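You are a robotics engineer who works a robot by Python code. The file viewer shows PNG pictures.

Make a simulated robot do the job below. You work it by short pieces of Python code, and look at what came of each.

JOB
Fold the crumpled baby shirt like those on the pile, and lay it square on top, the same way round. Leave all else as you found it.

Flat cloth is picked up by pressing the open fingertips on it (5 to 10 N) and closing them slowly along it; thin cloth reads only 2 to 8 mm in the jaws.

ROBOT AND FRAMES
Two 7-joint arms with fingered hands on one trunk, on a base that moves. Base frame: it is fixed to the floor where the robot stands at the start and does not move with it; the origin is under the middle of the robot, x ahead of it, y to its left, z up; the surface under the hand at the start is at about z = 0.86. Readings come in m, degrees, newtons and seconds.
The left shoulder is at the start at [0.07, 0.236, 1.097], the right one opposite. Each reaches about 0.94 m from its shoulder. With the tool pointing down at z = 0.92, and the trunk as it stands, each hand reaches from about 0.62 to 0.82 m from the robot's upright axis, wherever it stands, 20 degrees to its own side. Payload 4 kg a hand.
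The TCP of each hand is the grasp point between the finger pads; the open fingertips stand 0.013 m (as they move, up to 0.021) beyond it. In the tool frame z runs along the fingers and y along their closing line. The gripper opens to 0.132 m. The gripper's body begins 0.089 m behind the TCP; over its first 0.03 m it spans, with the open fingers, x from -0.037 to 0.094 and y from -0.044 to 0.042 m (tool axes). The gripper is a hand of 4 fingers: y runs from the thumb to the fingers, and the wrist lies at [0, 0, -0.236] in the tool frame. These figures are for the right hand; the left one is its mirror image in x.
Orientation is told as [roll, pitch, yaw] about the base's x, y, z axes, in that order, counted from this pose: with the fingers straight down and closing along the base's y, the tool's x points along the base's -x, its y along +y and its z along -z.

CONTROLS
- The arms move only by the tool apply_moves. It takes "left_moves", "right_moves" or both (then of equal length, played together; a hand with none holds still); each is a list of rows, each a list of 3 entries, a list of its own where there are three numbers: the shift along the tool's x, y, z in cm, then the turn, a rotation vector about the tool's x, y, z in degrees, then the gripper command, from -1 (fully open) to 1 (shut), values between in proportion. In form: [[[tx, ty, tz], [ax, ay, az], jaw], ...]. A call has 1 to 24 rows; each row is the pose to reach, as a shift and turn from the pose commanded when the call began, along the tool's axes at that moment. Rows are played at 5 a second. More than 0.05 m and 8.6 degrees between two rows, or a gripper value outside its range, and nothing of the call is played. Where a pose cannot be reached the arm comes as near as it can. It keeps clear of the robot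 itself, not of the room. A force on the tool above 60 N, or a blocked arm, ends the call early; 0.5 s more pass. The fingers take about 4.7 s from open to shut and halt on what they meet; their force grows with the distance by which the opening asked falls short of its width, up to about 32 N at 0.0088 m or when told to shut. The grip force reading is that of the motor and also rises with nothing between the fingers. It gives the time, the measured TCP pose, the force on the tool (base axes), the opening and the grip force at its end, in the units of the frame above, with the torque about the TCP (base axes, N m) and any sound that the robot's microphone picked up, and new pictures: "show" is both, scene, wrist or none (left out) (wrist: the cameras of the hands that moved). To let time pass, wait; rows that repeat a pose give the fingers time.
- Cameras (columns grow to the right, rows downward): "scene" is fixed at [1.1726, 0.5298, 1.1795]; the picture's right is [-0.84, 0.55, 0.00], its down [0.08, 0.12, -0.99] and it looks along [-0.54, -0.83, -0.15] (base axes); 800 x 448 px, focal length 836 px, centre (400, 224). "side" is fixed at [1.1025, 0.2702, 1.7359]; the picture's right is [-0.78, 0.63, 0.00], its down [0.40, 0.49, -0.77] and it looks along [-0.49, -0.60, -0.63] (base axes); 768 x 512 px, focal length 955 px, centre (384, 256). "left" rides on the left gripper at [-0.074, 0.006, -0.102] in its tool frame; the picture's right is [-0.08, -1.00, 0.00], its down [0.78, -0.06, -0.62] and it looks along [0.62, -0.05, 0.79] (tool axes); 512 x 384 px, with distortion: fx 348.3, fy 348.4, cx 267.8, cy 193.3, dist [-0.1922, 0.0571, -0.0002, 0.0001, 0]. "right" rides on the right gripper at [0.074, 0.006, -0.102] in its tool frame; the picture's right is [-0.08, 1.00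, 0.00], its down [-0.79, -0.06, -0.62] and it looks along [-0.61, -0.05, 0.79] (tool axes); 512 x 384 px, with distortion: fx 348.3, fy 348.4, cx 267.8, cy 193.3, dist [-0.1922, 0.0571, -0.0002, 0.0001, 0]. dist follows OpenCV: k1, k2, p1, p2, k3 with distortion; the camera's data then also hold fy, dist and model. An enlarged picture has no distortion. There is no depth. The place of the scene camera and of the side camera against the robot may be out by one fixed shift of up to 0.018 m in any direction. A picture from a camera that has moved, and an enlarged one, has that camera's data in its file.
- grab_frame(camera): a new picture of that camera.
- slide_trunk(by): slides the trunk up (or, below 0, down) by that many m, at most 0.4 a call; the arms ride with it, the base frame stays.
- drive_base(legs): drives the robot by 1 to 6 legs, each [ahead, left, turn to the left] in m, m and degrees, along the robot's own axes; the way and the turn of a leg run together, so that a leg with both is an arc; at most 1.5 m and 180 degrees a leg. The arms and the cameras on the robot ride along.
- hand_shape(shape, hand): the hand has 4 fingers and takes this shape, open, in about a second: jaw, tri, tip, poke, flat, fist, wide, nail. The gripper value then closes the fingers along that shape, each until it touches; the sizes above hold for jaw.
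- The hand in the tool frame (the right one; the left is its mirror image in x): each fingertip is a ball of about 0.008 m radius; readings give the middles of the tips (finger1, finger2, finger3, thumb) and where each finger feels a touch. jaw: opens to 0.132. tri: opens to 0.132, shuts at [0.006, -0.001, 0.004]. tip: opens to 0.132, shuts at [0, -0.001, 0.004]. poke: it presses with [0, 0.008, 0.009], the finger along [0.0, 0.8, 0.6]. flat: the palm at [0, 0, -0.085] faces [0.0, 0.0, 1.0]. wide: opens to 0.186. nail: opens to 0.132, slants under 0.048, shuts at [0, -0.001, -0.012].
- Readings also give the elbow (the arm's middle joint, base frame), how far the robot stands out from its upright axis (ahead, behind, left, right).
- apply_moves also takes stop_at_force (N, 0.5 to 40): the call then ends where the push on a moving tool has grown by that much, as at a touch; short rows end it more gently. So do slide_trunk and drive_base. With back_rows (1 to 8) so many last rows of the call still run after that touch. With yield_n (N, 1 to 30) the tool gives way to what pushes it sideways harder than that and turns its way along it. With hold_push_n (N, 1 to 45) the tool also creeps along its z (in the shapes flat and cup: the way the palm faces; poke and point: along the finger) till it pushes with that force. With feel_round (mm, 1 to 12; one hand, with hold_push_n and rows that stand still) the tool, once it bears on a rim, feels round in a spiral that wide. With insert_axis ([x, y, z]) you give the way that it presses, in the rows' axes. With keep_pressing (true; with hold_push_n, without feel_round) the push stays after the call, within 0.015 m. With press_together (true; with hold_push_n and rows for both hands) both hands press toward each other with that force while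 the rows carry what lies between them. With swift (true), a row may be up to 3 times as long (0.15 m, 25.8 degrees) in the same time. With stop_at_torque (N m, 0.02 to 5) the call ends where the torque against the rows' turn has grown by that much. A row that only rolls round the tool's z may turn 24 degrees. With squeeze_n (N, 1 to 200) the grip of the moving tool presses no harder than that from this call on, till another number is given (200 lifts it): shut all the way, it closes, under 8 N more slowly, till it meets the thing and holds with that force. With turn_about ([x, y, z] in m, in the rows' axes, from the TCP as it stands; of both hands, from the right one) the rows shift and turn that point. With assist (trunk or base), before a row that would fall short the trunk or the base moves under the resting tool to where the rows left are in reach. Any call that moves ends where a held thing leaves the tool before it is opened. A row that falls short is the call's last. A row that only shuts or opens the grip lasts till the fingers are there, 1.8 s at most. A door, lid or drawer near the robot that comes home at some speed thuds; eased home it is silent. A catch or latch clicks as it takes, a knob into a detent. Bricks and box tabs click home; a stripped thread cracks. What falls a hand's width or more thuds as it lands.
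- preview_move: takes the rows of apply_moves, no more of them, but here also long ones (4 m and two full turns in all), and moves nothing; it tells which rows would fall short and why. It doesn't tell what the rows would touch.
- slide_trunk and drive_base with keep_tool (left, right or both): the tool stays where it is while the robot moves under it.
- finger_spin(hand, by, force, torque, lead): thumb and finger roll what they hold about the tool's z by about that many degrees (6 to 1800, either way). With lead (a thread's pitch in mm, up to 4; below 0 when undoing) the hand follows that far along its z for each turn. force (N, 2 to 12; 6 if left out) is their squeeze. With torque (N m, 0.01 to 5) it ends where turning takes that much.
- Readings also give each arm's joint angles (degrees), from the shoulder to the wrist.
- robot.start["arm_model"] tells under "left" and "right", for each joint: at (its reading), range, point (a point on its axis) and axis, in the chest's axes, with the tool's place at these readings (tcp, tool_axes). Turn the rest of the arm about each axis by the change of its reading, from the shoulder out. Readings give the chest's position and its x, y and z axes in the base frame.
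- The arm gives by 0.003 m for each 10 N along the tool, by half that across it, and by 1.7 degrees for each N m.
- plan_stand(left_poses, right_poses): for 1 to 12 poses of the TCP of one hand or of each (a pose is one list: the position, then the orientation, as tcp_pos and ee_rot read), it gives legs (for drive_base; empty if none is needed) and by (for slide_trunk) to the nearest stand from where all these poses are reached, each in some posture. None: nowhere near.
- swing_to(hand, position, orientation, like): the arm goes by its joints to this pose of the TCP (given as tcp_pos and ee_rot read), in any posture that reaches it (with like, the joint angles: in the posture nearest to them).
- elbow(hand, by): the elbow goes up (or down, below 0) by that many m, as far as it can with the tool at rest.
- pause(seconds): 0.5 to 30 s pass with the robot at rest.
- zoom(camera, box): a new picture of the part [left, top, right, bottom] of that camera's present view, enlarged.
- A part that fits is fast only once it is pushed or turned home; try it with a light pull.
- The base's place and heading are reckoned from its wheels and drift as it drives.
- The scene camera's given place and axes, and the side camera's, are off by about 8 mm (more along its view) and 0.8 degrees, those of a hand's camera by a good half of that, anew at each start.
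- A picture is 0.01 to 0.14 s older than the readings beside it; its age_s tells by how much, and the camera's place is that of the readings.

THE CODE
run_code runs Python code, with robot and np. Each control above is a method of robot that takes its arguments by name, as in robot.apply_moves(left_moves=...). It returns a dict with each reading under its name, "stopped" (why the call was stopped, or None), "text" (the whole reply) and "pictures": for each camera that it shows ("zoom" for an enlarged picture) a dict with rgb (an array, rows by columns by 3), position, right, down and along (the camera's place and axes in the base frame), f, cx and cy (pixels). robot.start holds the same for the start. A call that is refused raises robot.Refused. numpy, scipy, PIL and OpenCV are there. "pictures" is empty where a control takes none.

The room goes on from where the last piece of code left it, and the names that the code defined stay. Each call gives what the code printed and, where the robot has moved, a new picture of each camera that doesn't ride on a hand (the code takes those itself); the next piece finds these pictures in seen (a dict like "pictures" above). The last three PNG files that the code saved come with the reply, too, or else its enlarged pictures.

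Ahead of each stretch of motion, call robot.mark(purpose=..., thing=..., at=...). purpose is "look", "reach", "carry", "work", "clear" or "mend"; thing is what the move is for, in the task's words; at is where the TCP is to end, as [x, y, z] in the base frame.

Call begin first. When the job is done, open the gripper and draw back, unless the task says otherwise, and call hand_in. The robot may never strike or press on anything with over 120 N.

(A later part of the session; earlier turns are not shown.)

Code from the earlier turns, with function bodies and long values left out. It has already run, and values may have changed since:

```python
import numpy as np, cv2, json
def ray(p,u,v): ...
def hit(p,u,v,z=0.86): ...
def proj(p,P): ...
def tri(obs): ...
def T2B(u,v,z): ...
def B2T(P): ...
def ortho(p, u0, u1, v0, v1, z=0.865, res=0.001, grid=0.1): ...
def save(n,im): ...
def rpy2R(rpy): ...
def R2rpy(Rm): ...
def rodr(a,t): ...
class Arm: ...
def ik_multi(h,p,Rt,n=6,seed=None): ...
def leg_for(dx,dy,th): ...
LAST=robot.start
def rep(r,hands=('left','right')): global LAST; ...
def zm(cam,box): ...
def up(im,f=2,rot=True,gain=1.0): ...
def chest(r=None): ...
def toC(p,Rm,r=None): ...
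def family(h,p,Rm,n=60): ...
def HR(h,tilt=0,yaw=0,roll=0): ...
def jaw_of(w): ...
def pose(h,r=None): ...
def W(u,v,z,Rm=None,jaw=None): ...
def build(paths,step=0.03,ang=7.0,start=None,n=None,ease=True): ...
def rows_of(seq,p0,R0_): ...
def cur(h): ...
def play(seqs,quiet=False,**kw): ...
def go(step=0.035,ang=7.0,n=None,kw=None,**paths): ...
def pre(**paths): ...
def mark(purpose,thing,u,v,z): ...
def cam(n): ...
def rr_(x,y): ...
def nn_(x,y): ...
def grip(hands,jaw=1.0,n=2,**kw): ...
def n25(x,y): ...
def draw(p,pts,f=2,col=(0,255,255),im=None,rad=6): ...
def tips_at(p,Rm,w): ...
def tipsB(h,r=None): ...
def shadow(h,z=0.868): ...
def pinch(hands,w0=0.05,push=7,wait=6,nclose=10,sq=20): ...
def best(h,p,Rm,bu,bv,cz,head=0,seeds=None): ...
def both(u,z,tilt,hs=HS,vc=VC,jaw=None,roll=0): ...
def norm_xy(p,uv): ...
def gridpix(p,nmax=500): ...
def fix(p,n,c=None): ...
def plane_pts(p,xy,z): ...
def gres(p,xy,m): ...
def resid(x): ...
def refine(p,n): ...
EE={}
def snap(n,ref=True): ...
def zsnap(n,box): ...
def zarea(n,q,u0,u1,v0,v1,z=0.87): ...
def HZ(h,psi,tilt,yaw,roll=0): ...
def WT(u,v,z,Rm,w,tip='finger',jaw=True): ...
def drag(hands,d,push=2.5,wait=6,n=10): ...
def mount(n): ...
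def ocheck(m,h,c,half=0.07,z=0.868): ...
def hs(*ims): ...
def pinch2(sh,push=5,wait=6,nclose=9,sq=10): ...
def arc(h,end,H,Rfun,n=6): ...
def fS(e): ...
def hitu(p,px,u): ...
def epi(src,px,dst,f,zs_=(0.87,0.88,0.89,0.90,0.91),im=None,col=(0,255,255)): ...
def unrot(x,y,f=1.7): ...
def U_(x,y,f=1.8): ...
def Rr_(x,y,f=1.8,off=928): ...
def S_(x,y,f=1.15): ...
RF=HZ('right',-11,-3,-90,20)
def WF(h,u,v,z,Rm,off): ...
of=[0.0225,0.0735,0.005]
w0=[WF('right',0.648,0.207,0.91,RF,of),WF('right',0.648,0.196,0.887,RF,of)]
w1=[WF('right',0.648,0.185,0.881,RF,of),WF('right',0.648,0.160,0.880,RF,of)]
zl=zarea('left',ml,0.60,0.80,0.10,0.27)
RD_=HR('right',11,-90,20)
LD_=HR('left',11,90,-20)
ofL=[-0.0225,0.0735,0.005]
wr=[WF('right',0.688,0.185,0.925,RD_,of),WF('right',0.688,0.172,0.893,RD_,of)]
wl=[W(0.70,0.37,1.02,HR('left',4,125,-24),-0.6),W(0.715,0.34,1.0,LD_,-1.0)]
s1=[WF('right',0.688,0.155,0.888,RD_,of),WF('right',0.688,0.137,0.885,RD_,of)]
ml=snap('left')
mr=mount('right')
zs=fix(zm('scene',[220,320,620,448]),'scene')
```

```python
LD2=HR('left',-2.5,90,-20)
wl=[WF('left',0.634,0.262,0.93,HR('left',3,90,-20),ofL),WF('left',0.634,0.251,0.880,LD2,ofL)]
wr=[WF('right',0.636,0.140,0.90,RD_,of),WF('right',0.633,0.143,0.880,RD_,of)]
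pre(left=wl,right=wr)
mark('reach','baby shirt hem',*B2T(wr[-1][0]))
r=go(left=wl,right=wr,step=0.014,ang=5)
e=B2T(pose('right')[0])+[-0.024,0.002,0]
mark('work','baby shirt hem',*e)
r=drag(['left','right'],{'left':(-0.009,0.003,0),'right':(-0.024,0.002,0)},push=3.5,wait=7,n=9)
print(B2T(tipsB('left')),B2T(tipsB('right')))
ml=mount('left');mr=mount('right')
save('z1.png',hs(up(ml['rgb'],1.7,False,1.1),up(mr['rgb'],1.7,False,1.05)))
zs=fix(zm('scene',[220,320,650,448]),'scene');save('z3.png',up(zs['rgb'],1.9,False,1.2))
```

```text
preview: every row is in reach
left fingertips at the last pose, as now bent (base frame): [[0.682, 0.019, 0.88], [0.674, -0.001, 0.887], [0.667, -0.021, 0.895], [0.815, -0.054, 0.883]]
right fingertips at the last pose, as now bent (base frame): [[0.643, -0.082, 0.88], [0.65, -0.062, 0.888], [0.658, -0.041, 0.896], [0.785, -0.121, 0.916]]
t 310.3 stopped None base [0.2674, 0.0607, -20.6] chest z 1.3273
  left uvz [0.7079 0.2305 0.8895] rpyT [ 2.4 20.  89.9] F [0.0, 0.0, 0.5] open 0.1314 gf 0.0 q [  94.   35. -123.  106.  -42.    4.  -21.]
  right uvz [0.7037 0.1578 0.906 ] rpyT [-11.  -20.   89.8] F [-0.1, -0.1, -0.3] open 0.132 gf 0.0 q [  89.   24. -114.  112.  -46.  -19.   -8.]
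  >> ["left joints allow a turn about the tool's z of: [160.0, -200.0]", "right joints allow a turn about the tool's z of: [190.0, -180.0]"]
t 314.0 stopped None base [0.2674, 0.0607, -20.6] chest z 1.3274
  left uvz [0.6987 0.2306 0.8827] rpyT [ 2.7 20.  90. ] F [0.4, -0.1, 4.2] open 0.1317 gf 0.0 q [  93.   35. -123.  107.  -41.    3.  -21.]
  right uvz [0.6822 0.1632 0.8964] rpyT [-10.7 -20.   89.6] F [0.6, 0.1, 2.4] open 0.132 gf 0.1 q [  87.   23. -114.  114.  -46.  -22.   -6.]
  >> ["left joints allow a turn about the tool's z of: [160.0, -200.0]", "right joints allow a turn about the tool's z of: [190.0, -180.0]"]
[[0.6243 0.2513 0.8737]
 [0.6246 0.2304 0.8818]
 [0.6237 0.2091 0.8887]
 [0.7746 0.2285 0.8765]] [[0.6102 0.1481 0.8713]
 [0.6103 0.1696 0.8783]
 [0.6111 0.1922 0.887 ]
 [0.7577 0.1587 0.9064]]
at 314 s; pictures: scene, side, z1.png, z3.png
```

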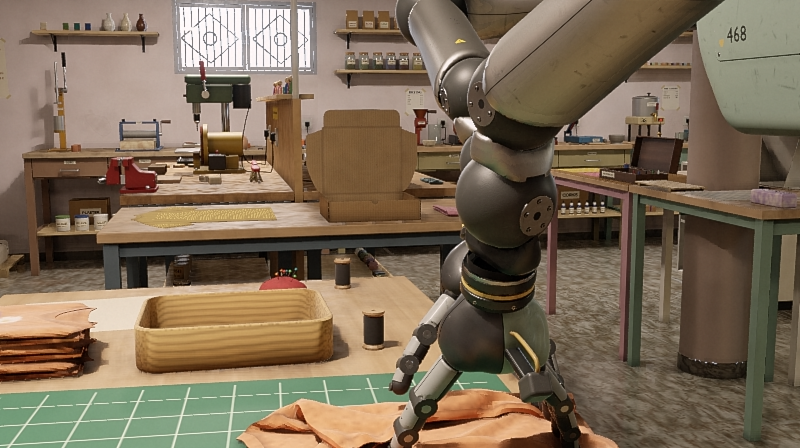

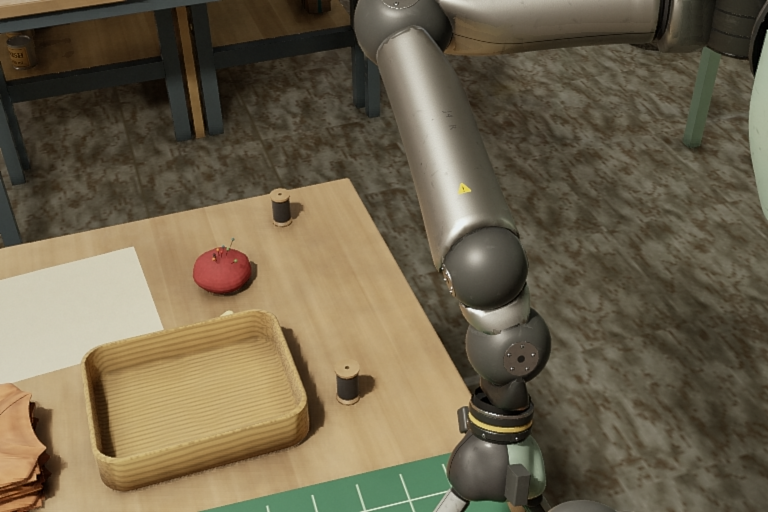

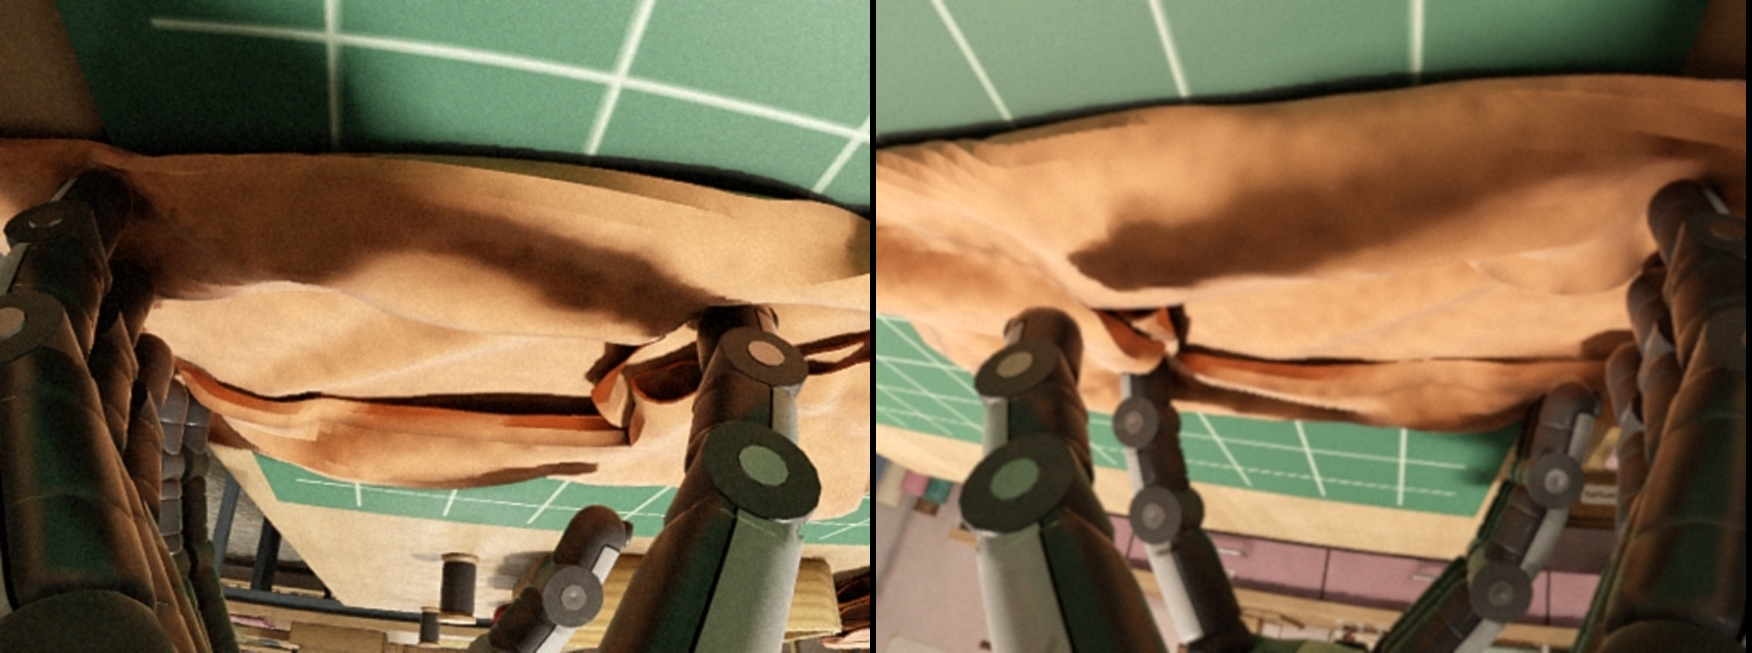

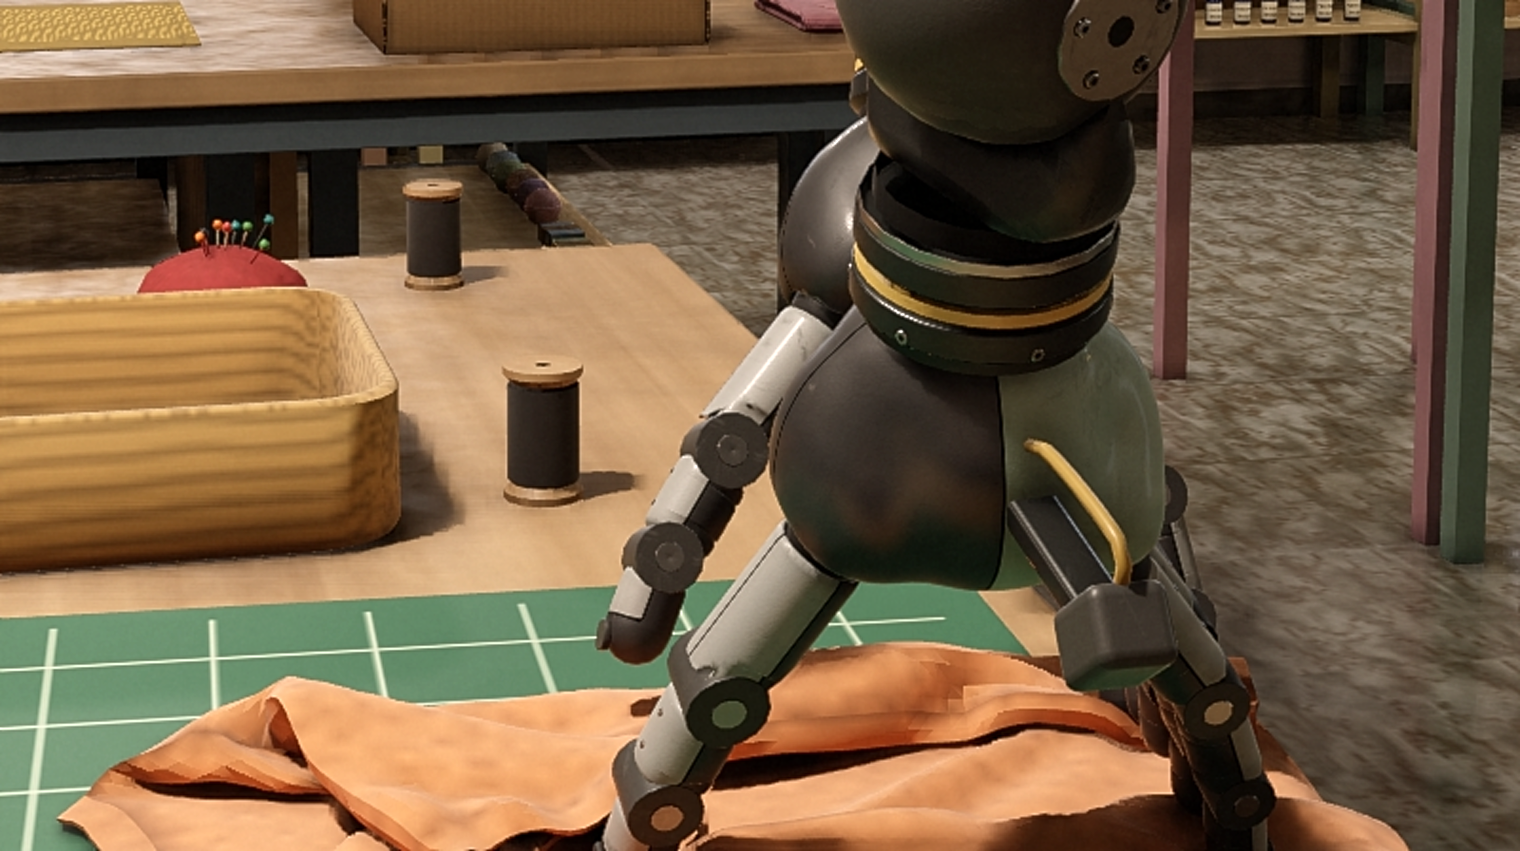

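```python
pl=B2T(pose('left')[0]);pr=B2T(pose('right')[0])
wl=[W(pl[0],pl[1]+0.004,0.925,LD2),W(0.73,0.27,1.0,HR('left',0,90,-8)),W(0.75,0.30,1.05,HR('left',0,90,6))]
wr=[W(pr[0],pr[1]-0.004,0.935,RD_),W(0.72,0.12,1.0,HR('right',4,-90,8)),W(0.75,0.09,1.05,HR('right',0,-90,-6))]
pre(left=wl,right=wr)
mark('reach','baby shirt shoulders',0.75,0.30,1.05)
r=go(left=wl,right=wr,step=0.022,ang=6)
ml=snap('left');mr=snap('right');print(EE)
save('z1.png',hs(up(ml['rgb'],1.7,False,1.1),up(mr['rgb'],1.7,False,1.05)))
zs=fix(zm('scene',[220,320,650,448]),'scene');save('z3.png',up(zs['rgb'],1.9,False,1.2))
save('o1.png',hs(ortho(ml,0.54,0.94,0.08,0.30,z=0.872,res=0.00045,grid=0.02),ortho(mr,0.54,0.94,0.08,0.30,z=0.875,res=0.00045,grid=0.02)))
```

```text
preview: every row is in reach
left fingertips at the last pose, as now bent (base frame): [[0.745, 0.073, 1.047], [0.737, 0.052, 1.044], [0.729, 0.03, 1.042], [0.878, 0.0, 1.047]]
right fingertips at the last pose, as now bent (base frame): [[0.658, -0.168, 1.046], [0.665, -0.146, 1.044], [0.673, -0.125, 1.041], [0.807, -0.197, 1.046]]
t 316.9 stopped None base [0.2674, 0.0607, -20.6] chest z 1.3271
  left uvz [0.7497 0.2997 1.0499] rpyT [ 0.  -6.  90.1] F [0.2, 0.1, -0.2] open 0.1317 gf 0.1 q [ 117.   25. -121.  106.  -72.   17.  -13.]
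  right uvz [0.7494 0.0908 1.0498] rpyT [-0.3  5.9 90.3] F [-0.3, 0.2, -0.1] open 0.132 gf 0.0 q [ 115.    9. -117.   97.  -70.   21.   -7.]
  >> ["left joints allow a turn about the tool's z of: [170.0, -180.0]", "right joints allow a turn about the tool's z of: [180.0, -180.0]"]
{'left': array([ 0.0019, -0.001 , -0.0008, -0.0005,  0.0052,  0.0034]), 'right': array([-0.0007, -0.0003, -0.001 , -0.001 , -0.0011,  0.0001]), 'side': array([-0.0005,  0.0002,  0.0175, -0.012 , -0.0041,  0.0032]), 'scene': array([0., 0., 0., 0., 0., 0.])}
at 317 s; pictures: scene, side, z1.png, z3.png, o1.png
```

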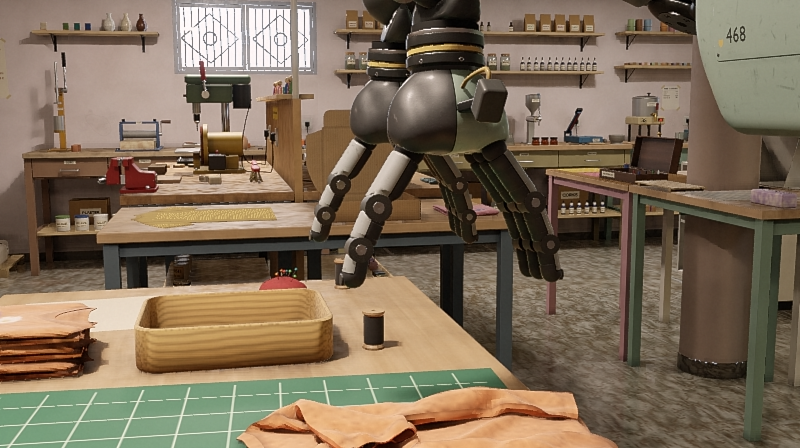

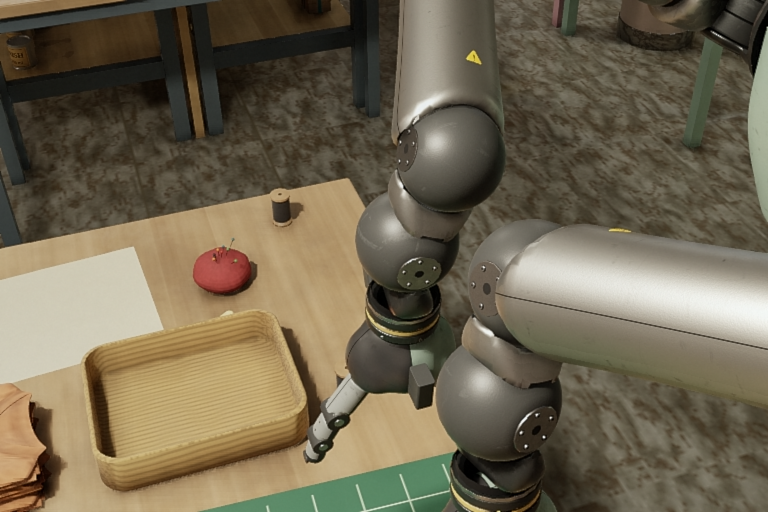

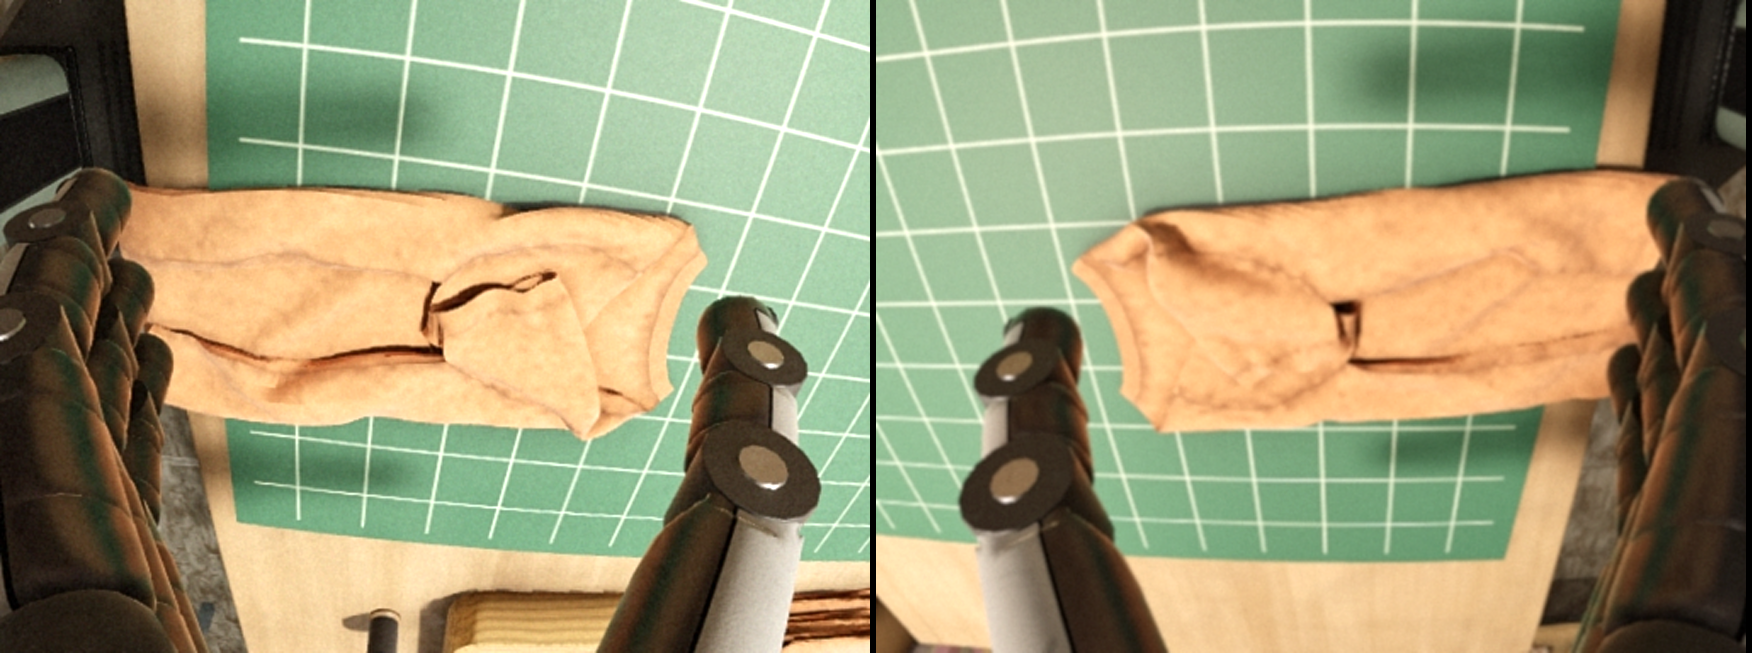

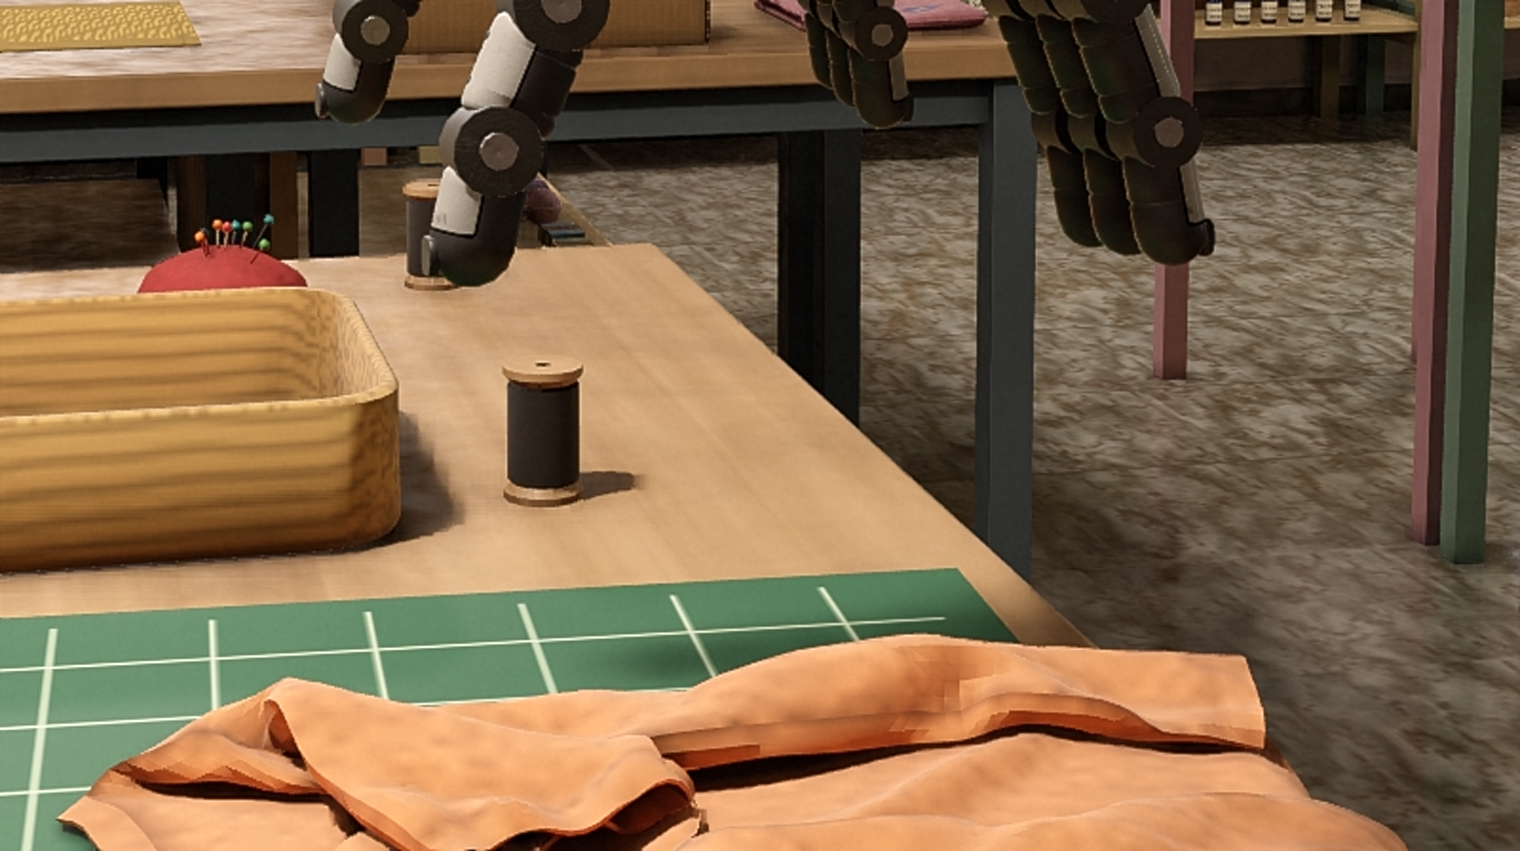

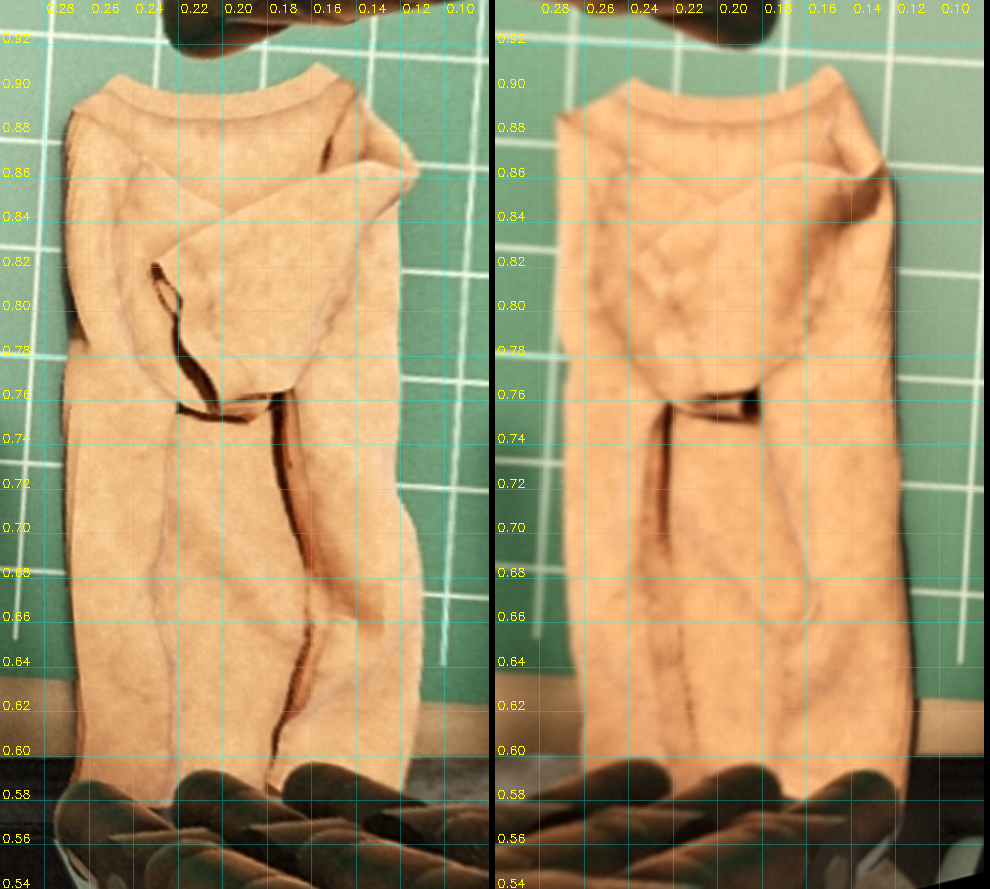

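```python
sdl=[[95,35,-120,120,-45,-20,-20],[70,40,-100,135,-30,-60,-10],[110,50,-125,130,-40,-40,0]]
for bu,cz in [(0.23,1.326),(0.23,1.42),(0.19,1.326),(0.15,1.326),(0.19,1.38)]:
    print('base',bu,cz)
    for tilt in (25,35,45):
        print('  tilt',tilt,best('left',T2B(0.60,0.247,0.866),HR('left',tilt,90,-10),bu,0.148,cz,seeds=sdl),best('right',T2B(0.60,0.138,0.866),HR('right',tilt,-90,10),bu,0.148,cz,seeds=sdl))
    print('  apex',best('left',T2B(0.74,0.25,1.0),HR('left',18,90,-10),bu,0.148,cz,seeds=sdl),best('right',T2B(0.74,0.14,1.0),HR('right',18,-90,10),bu,0.148,cz,seeds=sdl))
    for tilt in (0,-10):
        print('  far',tilt,best('left',T2B(0.89,0.252,0.878),HR('left',tilt,90,-10),bu,0.148,cz),best('right',T2B(0.89,0.14,0.878),HR('right',tilt,-90,10),bu,0.148,cz))
print(LAST['text'])
```

```text
base 0.23 1.326
  tilt 25 (12, array([  62,   39, -102,  132,  -67,  -61,   -7])) (13, array([  79,   11, -118,  125,  -71,  -53,   24]))
  tilt 35 (10, array([  64,   39, -115,  134,  -43,  -76,  -21])) (18, array([ 29,  28, -76, 126, -61, -87, -36]))
  tilt 45 (13, array([  63,   30, -120,  131,  -62,  -91,    4])) (20, array([  51,   24, -107,  124,  -47,  -94,  -22]))
  apex (22, array([ 101,   36, -110,  120,  -62,  -15,   -7])) (22, array([ 102,   20, -110,  114,  -62,  -14,    3]))
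  far 0 (24, array([  85,   11, -114,   51,  -60,   19,  -45])) (19, array([  81,   -3, -109,   35,  -65,   17,  -47]))
  far -10 (6, array([  85,   -4, -141,   29,  -54,   54,  -42])) (-5, array([  82,  -14, -146,   21,  -49,   58,  -32]))
base 0.23 1.42
  tilt 25 (25, array([  47,   44, -104,  119,  -20,  -62,  -56])) (32, array([  54,   25, -108,  112,  -43,  -65,  -25]))
  tilt 35 (26, array([  25,   44, -100,  118,   40,  -62, -116])) (23, array([  56,   23, -124,  113,   -5,  -76,  -48]))
  tilt 45 (1, array([  67,    2, -146,  112,  -75,  -85,   50])) (15, array([  62,    6, -132,  108,  -49,  -85,    9]))
  apex (27, array([  85,   36, -109,  113,  -57,  -26,  -18])) (26, array([  87,   20, -110,  107,  -58,  -25,   -7]))
  far 0 (23, array([  72,    1, -113,   25,  -58,   21,  -58])) (6, array([  73,  -13, -141,   20,  -41,   40,  -30]))
  far -10 (-16, array([  76,   -4, -146,   25,  -38,   52,  -33])) (-27, array([  78,   -9, -146,   31,  -32,   47,  -20]))
base 0.19 1.326
  tilt 25 (17, array([  65,   40, -102,  127,  -60,  -55,  -15])) (20, array([  79,   17, -115,  120,  -64,  -50,   10]))
  tilt 35 (14, array([ 48,  47, -96, 130, -27, -72, -53])) (8, array([  74,   11, -117,  120,  -76,  -64,   25]))
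  tilt 45 (16, array([  76,   22, -130,  128,  -58,  -82,   13])) (23, array([  52,   23, -101,  120,  -61,  -89,  -11]))
  apex (23, array([ 100,   35, -109,  112,  -61,  -12,  -13])) (23, array([ 100,   20, -109,  106,  -61,  -12,   -4]))
  far 0 (20, array([  83,   -1, -127,   26,  -58,   37,  -50])) (1, array([  82,  -14, -146,   20,  -43,   51,  -28]))
  far -10 (-20, array([  82,   -7, -146,   19,  -48,   61,  -39])) (-27, array([  82,  -13, -146,   20,  -43,   59,  -28]))
base 0.15 1.326
  tilt 25 (22, array([  67,   40, -100,  122,  -57,  -50,  -21])) (24, array([  78,   20, -112,  115,  -60,  -46,    0]))
  tilt 35 (19, array([  63,   43, -104,  125,  -39,  -65,  -35])) (25, array([ 42,  28, -78, 117, -59, -75, -34]))
  tilt 45 (6, array([  80,   31, -141,  125,   11,  -75,  -51])) (26, array([  62,   24, -109,  118,  -42,  -81,  -23]))
  apex (24, array([  99,   33, -109,  104,  -60,   -9,  -19])) (24, array([  99,   19, -109,   97,  -60,   -9,  -11]))
  far 0 (-14, array([  86,   -3, -146,   29,  -35,   49,  -28])) (-25, array([  86,   -9, -146,   30,  -32,   46,  -18]))
  far -10 (-39, array([  82,   -6, -146,   18,  -42,   60,  -34])) (-50, array([  88,   -8, -146,   32,  -29,   53,  -15]))
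base 0.19 1.38
  tilt 25 (23, array([  55,   43, -101,  121,  -42,  -58,  -37])) (29, array([  65,   22, -110,  113,  -55,  -57,  -10]))
  tilt 35 (22, array([ 36,  47, -98, 122,  14, -67, -93])) (29, array([  54,   27, -107,  115,  -30,  -74,  -38]))
  tilt 45 (1, array([  79,    5, -146,  118,  -55,  -79,   30])) (21, array([  66,   13, -126,  113,  -45,  -82,   -2]))
  apex (26, array([  92,   35, -109,  109,  -58,  -18,  -18])) (25, array([  93,   20, -109,  102,  -59,  -18,   -9]))
  far 0 (4, array([  77,   -5, -143,   21,  -41,   47,  -36])) (-13, array([  78,  -12, -146,   23,  -35,   45,  -23]))
  far -10 (-28, array([  73,   -9, -146,    7,  -49,   60,  -44])) (-39, array([  82,   -9, -146,   31,  -30,   50,  -18]))
t: 316.9
left_tcp_pos: [0.807, 0.0252, 1.0499]
left_ee_rot: [0.0, -6.0, 70.1]
left_contact_force: [0.2, 0.1, -0.2]
left_wrist_torque: [0.0, 0.03, 0.0]
left_opening: 0.1317
left_grasp_force: 0.1
left_shape: jaw
left_fingertips: [[-0.0226, 0.0742, 0.0049], [-0.0002, 0.074, 0.0044], [0.0222, 0.0748, 0.0052], [-0.0006, -0.0755, 0.0045]]
left_joint angles: [117.1, 24.6, -120.9, 105.6, -71.5, 17.1, -12.7]
left_elbow: [0.7411, 0.261, 1.4621]
right_tcp_pos: [0.7353, -0.171, 1.0498]
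right_ee_rot: [-0.3, 5.9, 70.3]
right_contact_force: [-0.3, 0.2, -0.1]
right_wrist_torque: [-0.04, -0.02, 0.0]
right_opening: 0.132
right_grasp_force: 0.0
right_shape: jaw
right_fingertips: [[0.0228, 0.0736, 0.0066], [0.0006, 0.0743, 0.0053], [-0.0236, 0.0735, 0.005], [0.0003, -0.0762, 0.0035]]
right_joint angles: [114.9, 9.4, -117.3, 96.9, -70.5, 20.6, -6.7]
right_elbow: [0.543, -0.327, 1.461]
left joints allow a turn about the tool's z of: [170.0, -180.0]
right joints allow a turn about the tool's z of: [180.0, -180.0]
trunk travel left (down, up): [-0.806, 0.134]
robot x, y, heading: [0.2674, 0.0607, -20.6]
stands out: [0.6, 0.29, 0.43, 0.34]
chest position: [0.276, 0.0567, 1.3271]
chest axes: [[0.9359, -0.3522, -0.0041], [0.3522, 0.9359, -0.0003], [0.004, -0.0012, 1.0]]
at 317 s; pictures: none, as the robot has not moved
```

```python
LH=HR('left',32,90,-12);RH=HR('right',32,-90,12)
vl,vr=0.246,0.137
wl=[W(0.66,0.275,0.99,HR('left',14,90,-5),jaw_of(0.08)),W(0.59,vl+0.004,0.93,HR('left',28,90,-12),jaw_of(0.055)),WT(0.553,vl,0.868,LH,0.045)]
wr=[W(0.66,0.11,0.99,HR('right',14,-90,5),jaw_of(0.08)),W(0.59,vr-0.004,0.93,HR('right',28,-90,12),jaw_of(0.055)),WT(0.553,vr,0.868,RH,0.045)]
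cl=[WT(0.56,vl,0.846,LH,0.05),WT(0.582,vl,0.85,LH,0.045),WT(0.587,vl,0.872,LH,0.0),W(0.63,0.248,0.96,HR('left',28,90,-12)),W(0.74,0.25,1.01,HR('left',15,90,-11)),W(0.875,0.252,0.885,HR('left',0,90,-10))]
cr=[WT(0.56,vr,0.846,RH,0.05),WT(0.582,vr,0.85,RH,0.045),WT(0.587,vr,0.872,RH,0.0),W(0.63,0.138,0.96,HR('right',28,-90,12)),W(0.74,0.139,1.01,HR('right',15,-90,11)),W(0.875,0.14,0.885,HR('right',0,-90,10))]
pre(left=wl+cl,right=wr+cr)
```

```text
preview: every row is in reach
left fingertips at the last pose, as now bent (base frame): [[0.847, -0.016, 0.876], [0.839, -0.037, 0.88], [0.831, -0.059, 0.884], [0.98, -0.088, 0.882]]
right fingertips at the last pose, as now bent (base frame): [[0.793, -0.163, 0.875], [0.801, -0.142, 0.879], [0.808, -0.121, 0.883], [0.942, -0.193, 0.881]]
at 317 s; pictures: scene, side
```

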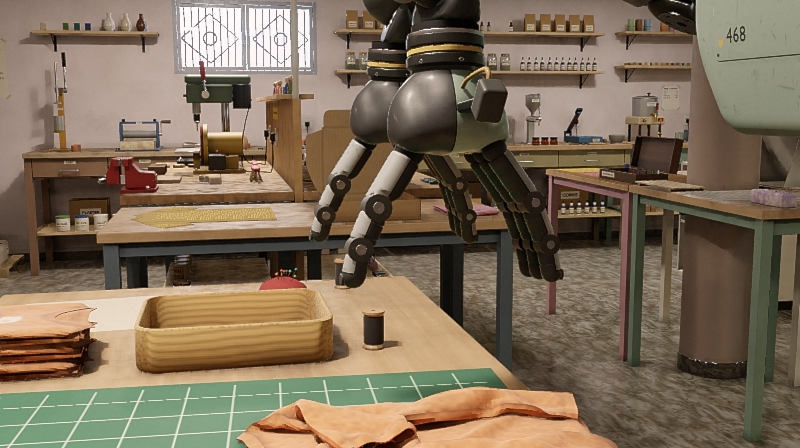

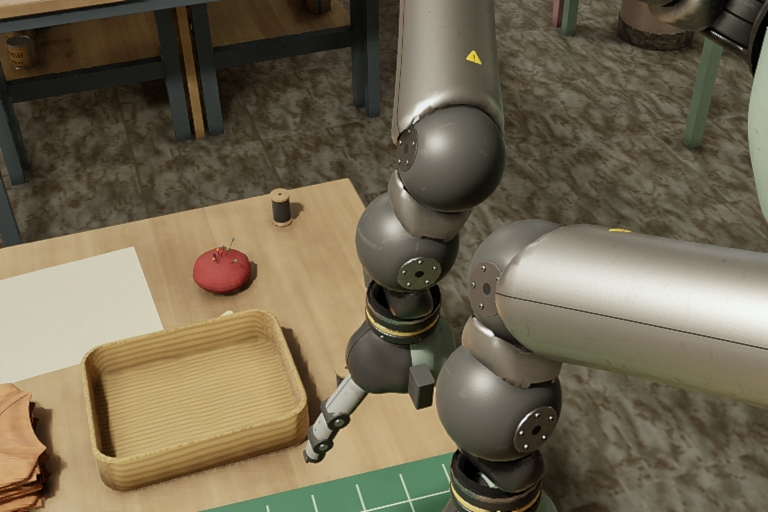

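```python
mark('reach','baby shirt hem',*B2T(wl[-1][0]))
r=go(left=wl,right=wr,step=0.02,ang=5)
ml=mount('left');mr=mount('right')
print(B2T(tipsB('left')),B2T(tipsB('right')))
def edge_im(m,f=1.8,g=1.2):
    im=up(m['rgb'],f,False,g)
    for u,c in((0.597,(0,255,255)),):
        q=(proj(m,[T2B(u,v,0.861) for v in np.linspace(0.04,0.34,31)])[:,:2]+.5)*f
        for c_ in q: cv2.circle(im,(int(c_[0]),int(c_[1])),2,c,-1)
    return im
save('z1.png',hs(edge_im(ml),edge_im(mr)))
zs=fix(zm('scene',[500,330,700,448]),'scene');save('z3.png',up(zs['rgb'],1.4,False,1.3))
```

```text
t 320.7 stopped None base [0.2674, 0.0607, -20.6] chest z 1.3264
  left uvz [0.5781 0.2514 0.8869] rpyT [-32.2  12.1  90.1] F [0.4, -0.4, 0.7] open 0.0435 gf 0.1 q [  82.   14. -132.  139.  -85.  -70.   51.]
  right uvz [0.5765 0.1327 0.8874] rpyT [-31.8 -11.7  90.1] F [-0.1, -0.4, -0.2] open 0.0453 gf 0.2 q [  92.  -13. -134.  131.  -78.  -54.   64.]
  >> ["left joints allow a turn about the tool's z of: [230.0, -310.0]", "right joints allow a turn about the tool's z of: [110.0, -240.0]"]
[[0.5552 0.2693 0.8626]
 [0.5555 0.2469 0.8669]
 [0.5563 0.2249 0.8729]
 [0.604  0.2541 0.9001]] [[0.5512 0.1144 0.8629]
 [0.5516 0.1371 0.8666]
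 [0.5524 0.1597 0.8707]
 [0.6051 0.1304 0.9   ]]
at 321 s; pictures: scene, side, z1.png, z3.png
```

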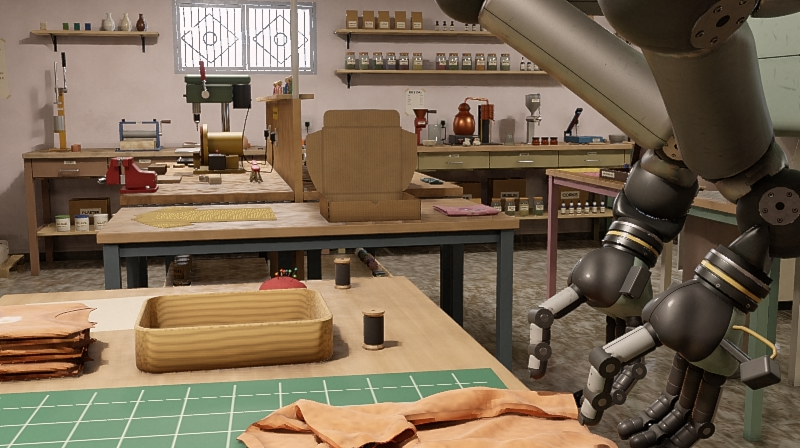

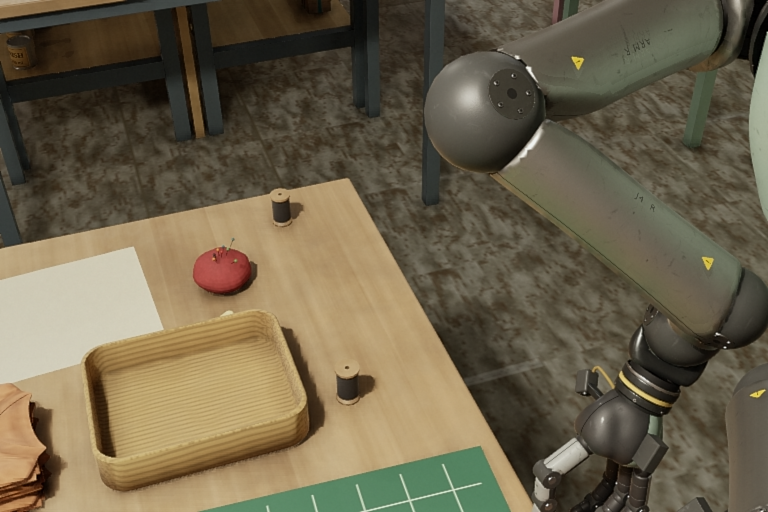

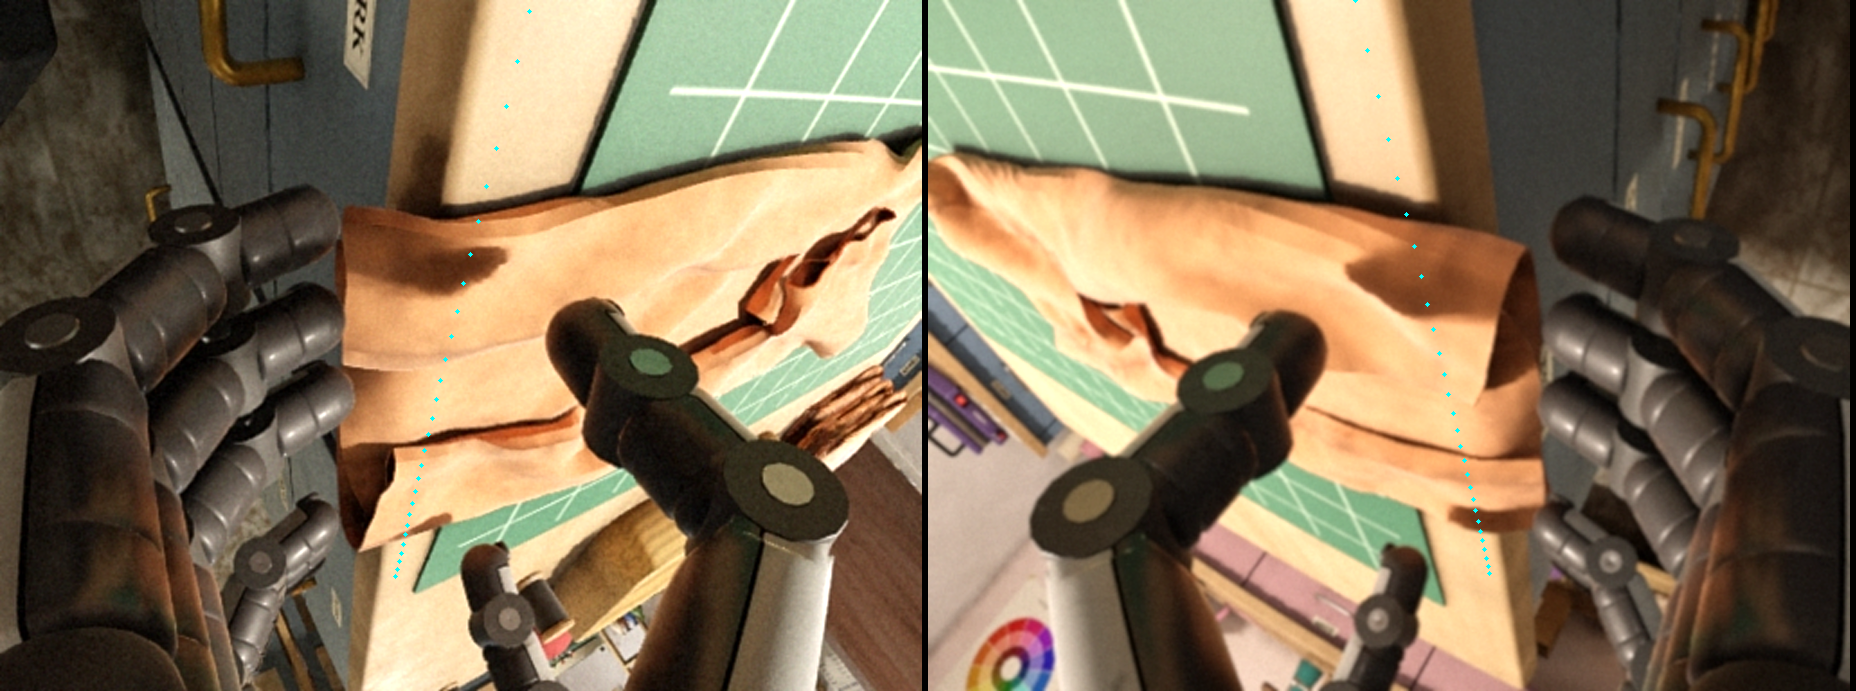

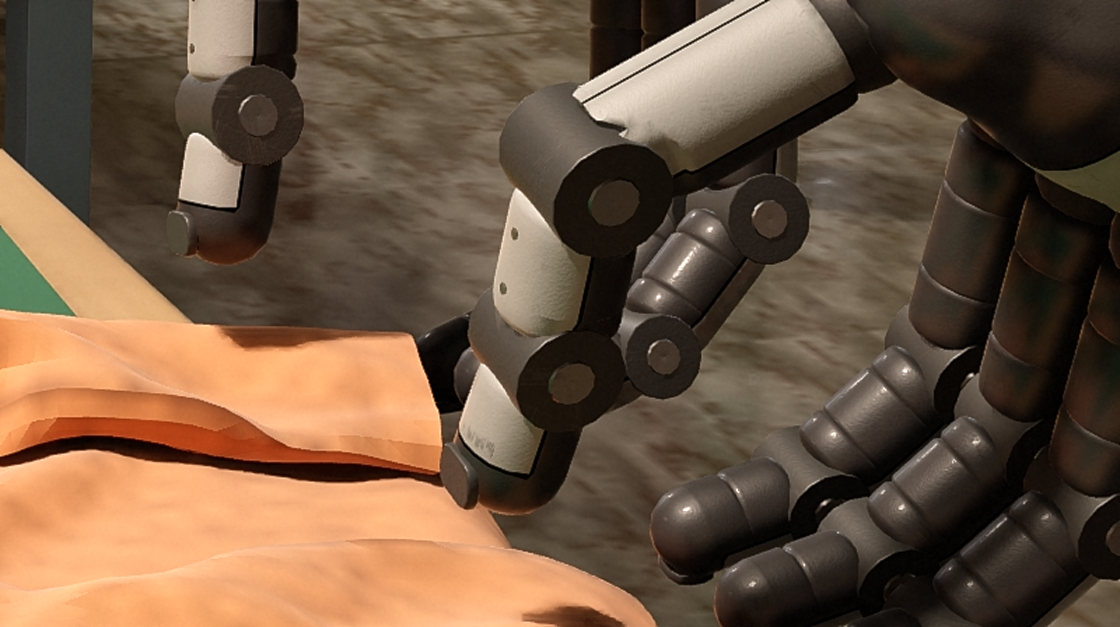

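```python
f=1.8
def P_(x,y,off=0): return ((x-off+.5)/f-.5,(y+.5)/f-.5)
for k,a,b in [('hemL',(345,208),(1543,527)),('seamL',(343,363),(1541,460)),('seamR',(394,448),(1478,404)),('hemR',(360,552),(1527,246)),('neckL',(868,290),(1060,385))]:
    X,e=tri([(ml,*P_(*a)),(mr,*P_(*b,928))]);print(k,B2T(X),np.round(e,4))
for p in [(443,205),(478,5),(378,590)]: print('edge L',B2T(hit(ml,*P_(*p),0.859)))
for p in [(1438,200),(1402,5),(1510,600)]: print('edge R',B2T(hit(mr,*P_(*p,928),0.859)))
for m,pts,off in ((ml,[(388,200),(410,5)],0),(mr,[(1497,225),(1473,5)],928)):
    for p in pts: print('lower edge',[np.round(B2T(hit(m,*P_(*p,off),z)),3).tolist() for z in (0.84,0.83,0.82)])
print('mat corner',B2T(hit(ml,*P_(415,592),0.863)),B2T(hit(mr,*P_(1443,602,928),0.863)))
for p in [(1535,300),(1541,400)]: print('hem low',[np.round(B2T(hit(mr,*P_(*p,928),z)),3).tolist() for z in (0.86,0.85)])
```

```text
hemL [0.5667 0.267  0.857 ] [0.0016 0.0016]
seamL [0.5673 0.2161 0.857 ] [0.0007 0.0007]
seamR [0.5815 0.1793 0.8669] [0.0008 0.0008]
hemR [0.567  0.1164 0.8687] [0.0037 0.0037]
neckL [0.7799 0.2173 0.9043] [0.0074 0.0074]
edge L [0.5877 0.2651 0.859 ]
edge L [0.5868 0.3103 0.859 ]
edge L [0.5895 0.0233 0.859 ]
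edge R [0.5887 0.1159 0.859 ]
edge R [0.5882 0.0717 0.859 ]
edge R [0.5888 0.3758 0.859 ]
lower edge [[0.584, 0.254, 0.84], [0.589, 0.246, 0.83], [0.595, 0.238, 0.82]]
lower edge [[0.583, 0.303, 0.84], [0.589, 0.299, 0.83], [0.594, 0.296, 0.82]]
lower edge [[0.585, 0.136, 0.84], [0.591, 0.145, 0.83], [0.596, 0.154, 0.82]]
lower edge [[0.584, 0.079, 0.84], [0.59, 0.083, 0.83], [0.595, 0.086, 0.82]]
mat corner [0.6117 0.004  0.863 ] [0.6382 0.4326 0.863 ]
hem low [[0.566, 0.139, 0.86], [0.571, 0.15, 0.85]]
hem low [[0.566, 0.178, 0.86], [0.57, 0.193, 0.85]]
at 321 s; pictures: none, as the robot has not moved
```

```python
def hempath(v,Rm): return [WT(0.553,v,0.850,Rm,0.062),WT(0.556,v,0.836,Rm,0.078),WT(0.575,v,0.847,Rm,0.056),WT(0.5765,v,0.860,Rm,0.04)]
wl=hempath(vl,LH);wr=hempath(vr,RH)
pre(left=wl,right=wr)
mark('reach','baby shirt hem',*B2T(wl[-1][0]))
r=go(left=wl,right=wr,step=0.006,n=13,kw=dict())
ml=mount('left');mr=mount('right')
print(B2T(tipsB('left')),B2T(tipsB('right')))
save('z1.png',hs(up(ml['rgb'],1.8,False,1.2),up(mr['rgb'],1.8,False,1.1)))
```

```text
preview: every row is in reach
left fingertips at the last pose, as now bent (base frame): [[0.63, 0.056, 0.854], [0.623, 0.034, 0.859], [0.616, 0.013, 0.864], [0.671, 0.024, 0.891]]
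right fingertips at the last pose, as now bent (base frame): [[0.578, -0.088, 0.853], [0.585, -0.067, 0.858], [0.593, -0.046, 0.862], [0.632, -0.092, 0.891]]
t 323.6 stopped stopped in row 13 (right hand): the held thing left the tool; the commanded pose is now the measured one base [0.2674, 0.0607, -20.6] chest z 1.3259
  left uvz [0.5967 0.2508 0.878 ] rpyT [-32.2  12.2  90. ] F [0.5, -0.4, 0.8] open 0.045 gf 4.6 q [  83.   28. -132.  137.  -51.  -70.    8.]
  right uvz [0.5977 0.1327 0.8781] rpyT [-32.3 -12.   89.7] F [-0.2, 0.1, -0.5] open 0.0411 gf 0.0 q [  91.   -8. -134.  128.  -71.  -56.   53.]
  >> ["left joints allow a turn about the tool's z of: [200.0, -360.0]", "right joints allow a turn about the tool's z of: [130.0, -230.0]", 'stopped in row 13 (right hand): the held thing left the tool; the commanded pose is now the measured one']
[[0.5732 0.2688 0.8533]
 [0.5731 0.2463 0.8576]
 [0.5731 0.2243 0.8631]
 [0.625  0.2532 0.8918]] [[0.5756 0.1134 0.8543]
 [0.5752 0.1374 0.8591]
 [0.5759 0.1593 0.8641]
 [0.6227 0.13   0.8894]]
at 324 s; pictures: scene, side, z1.png
```

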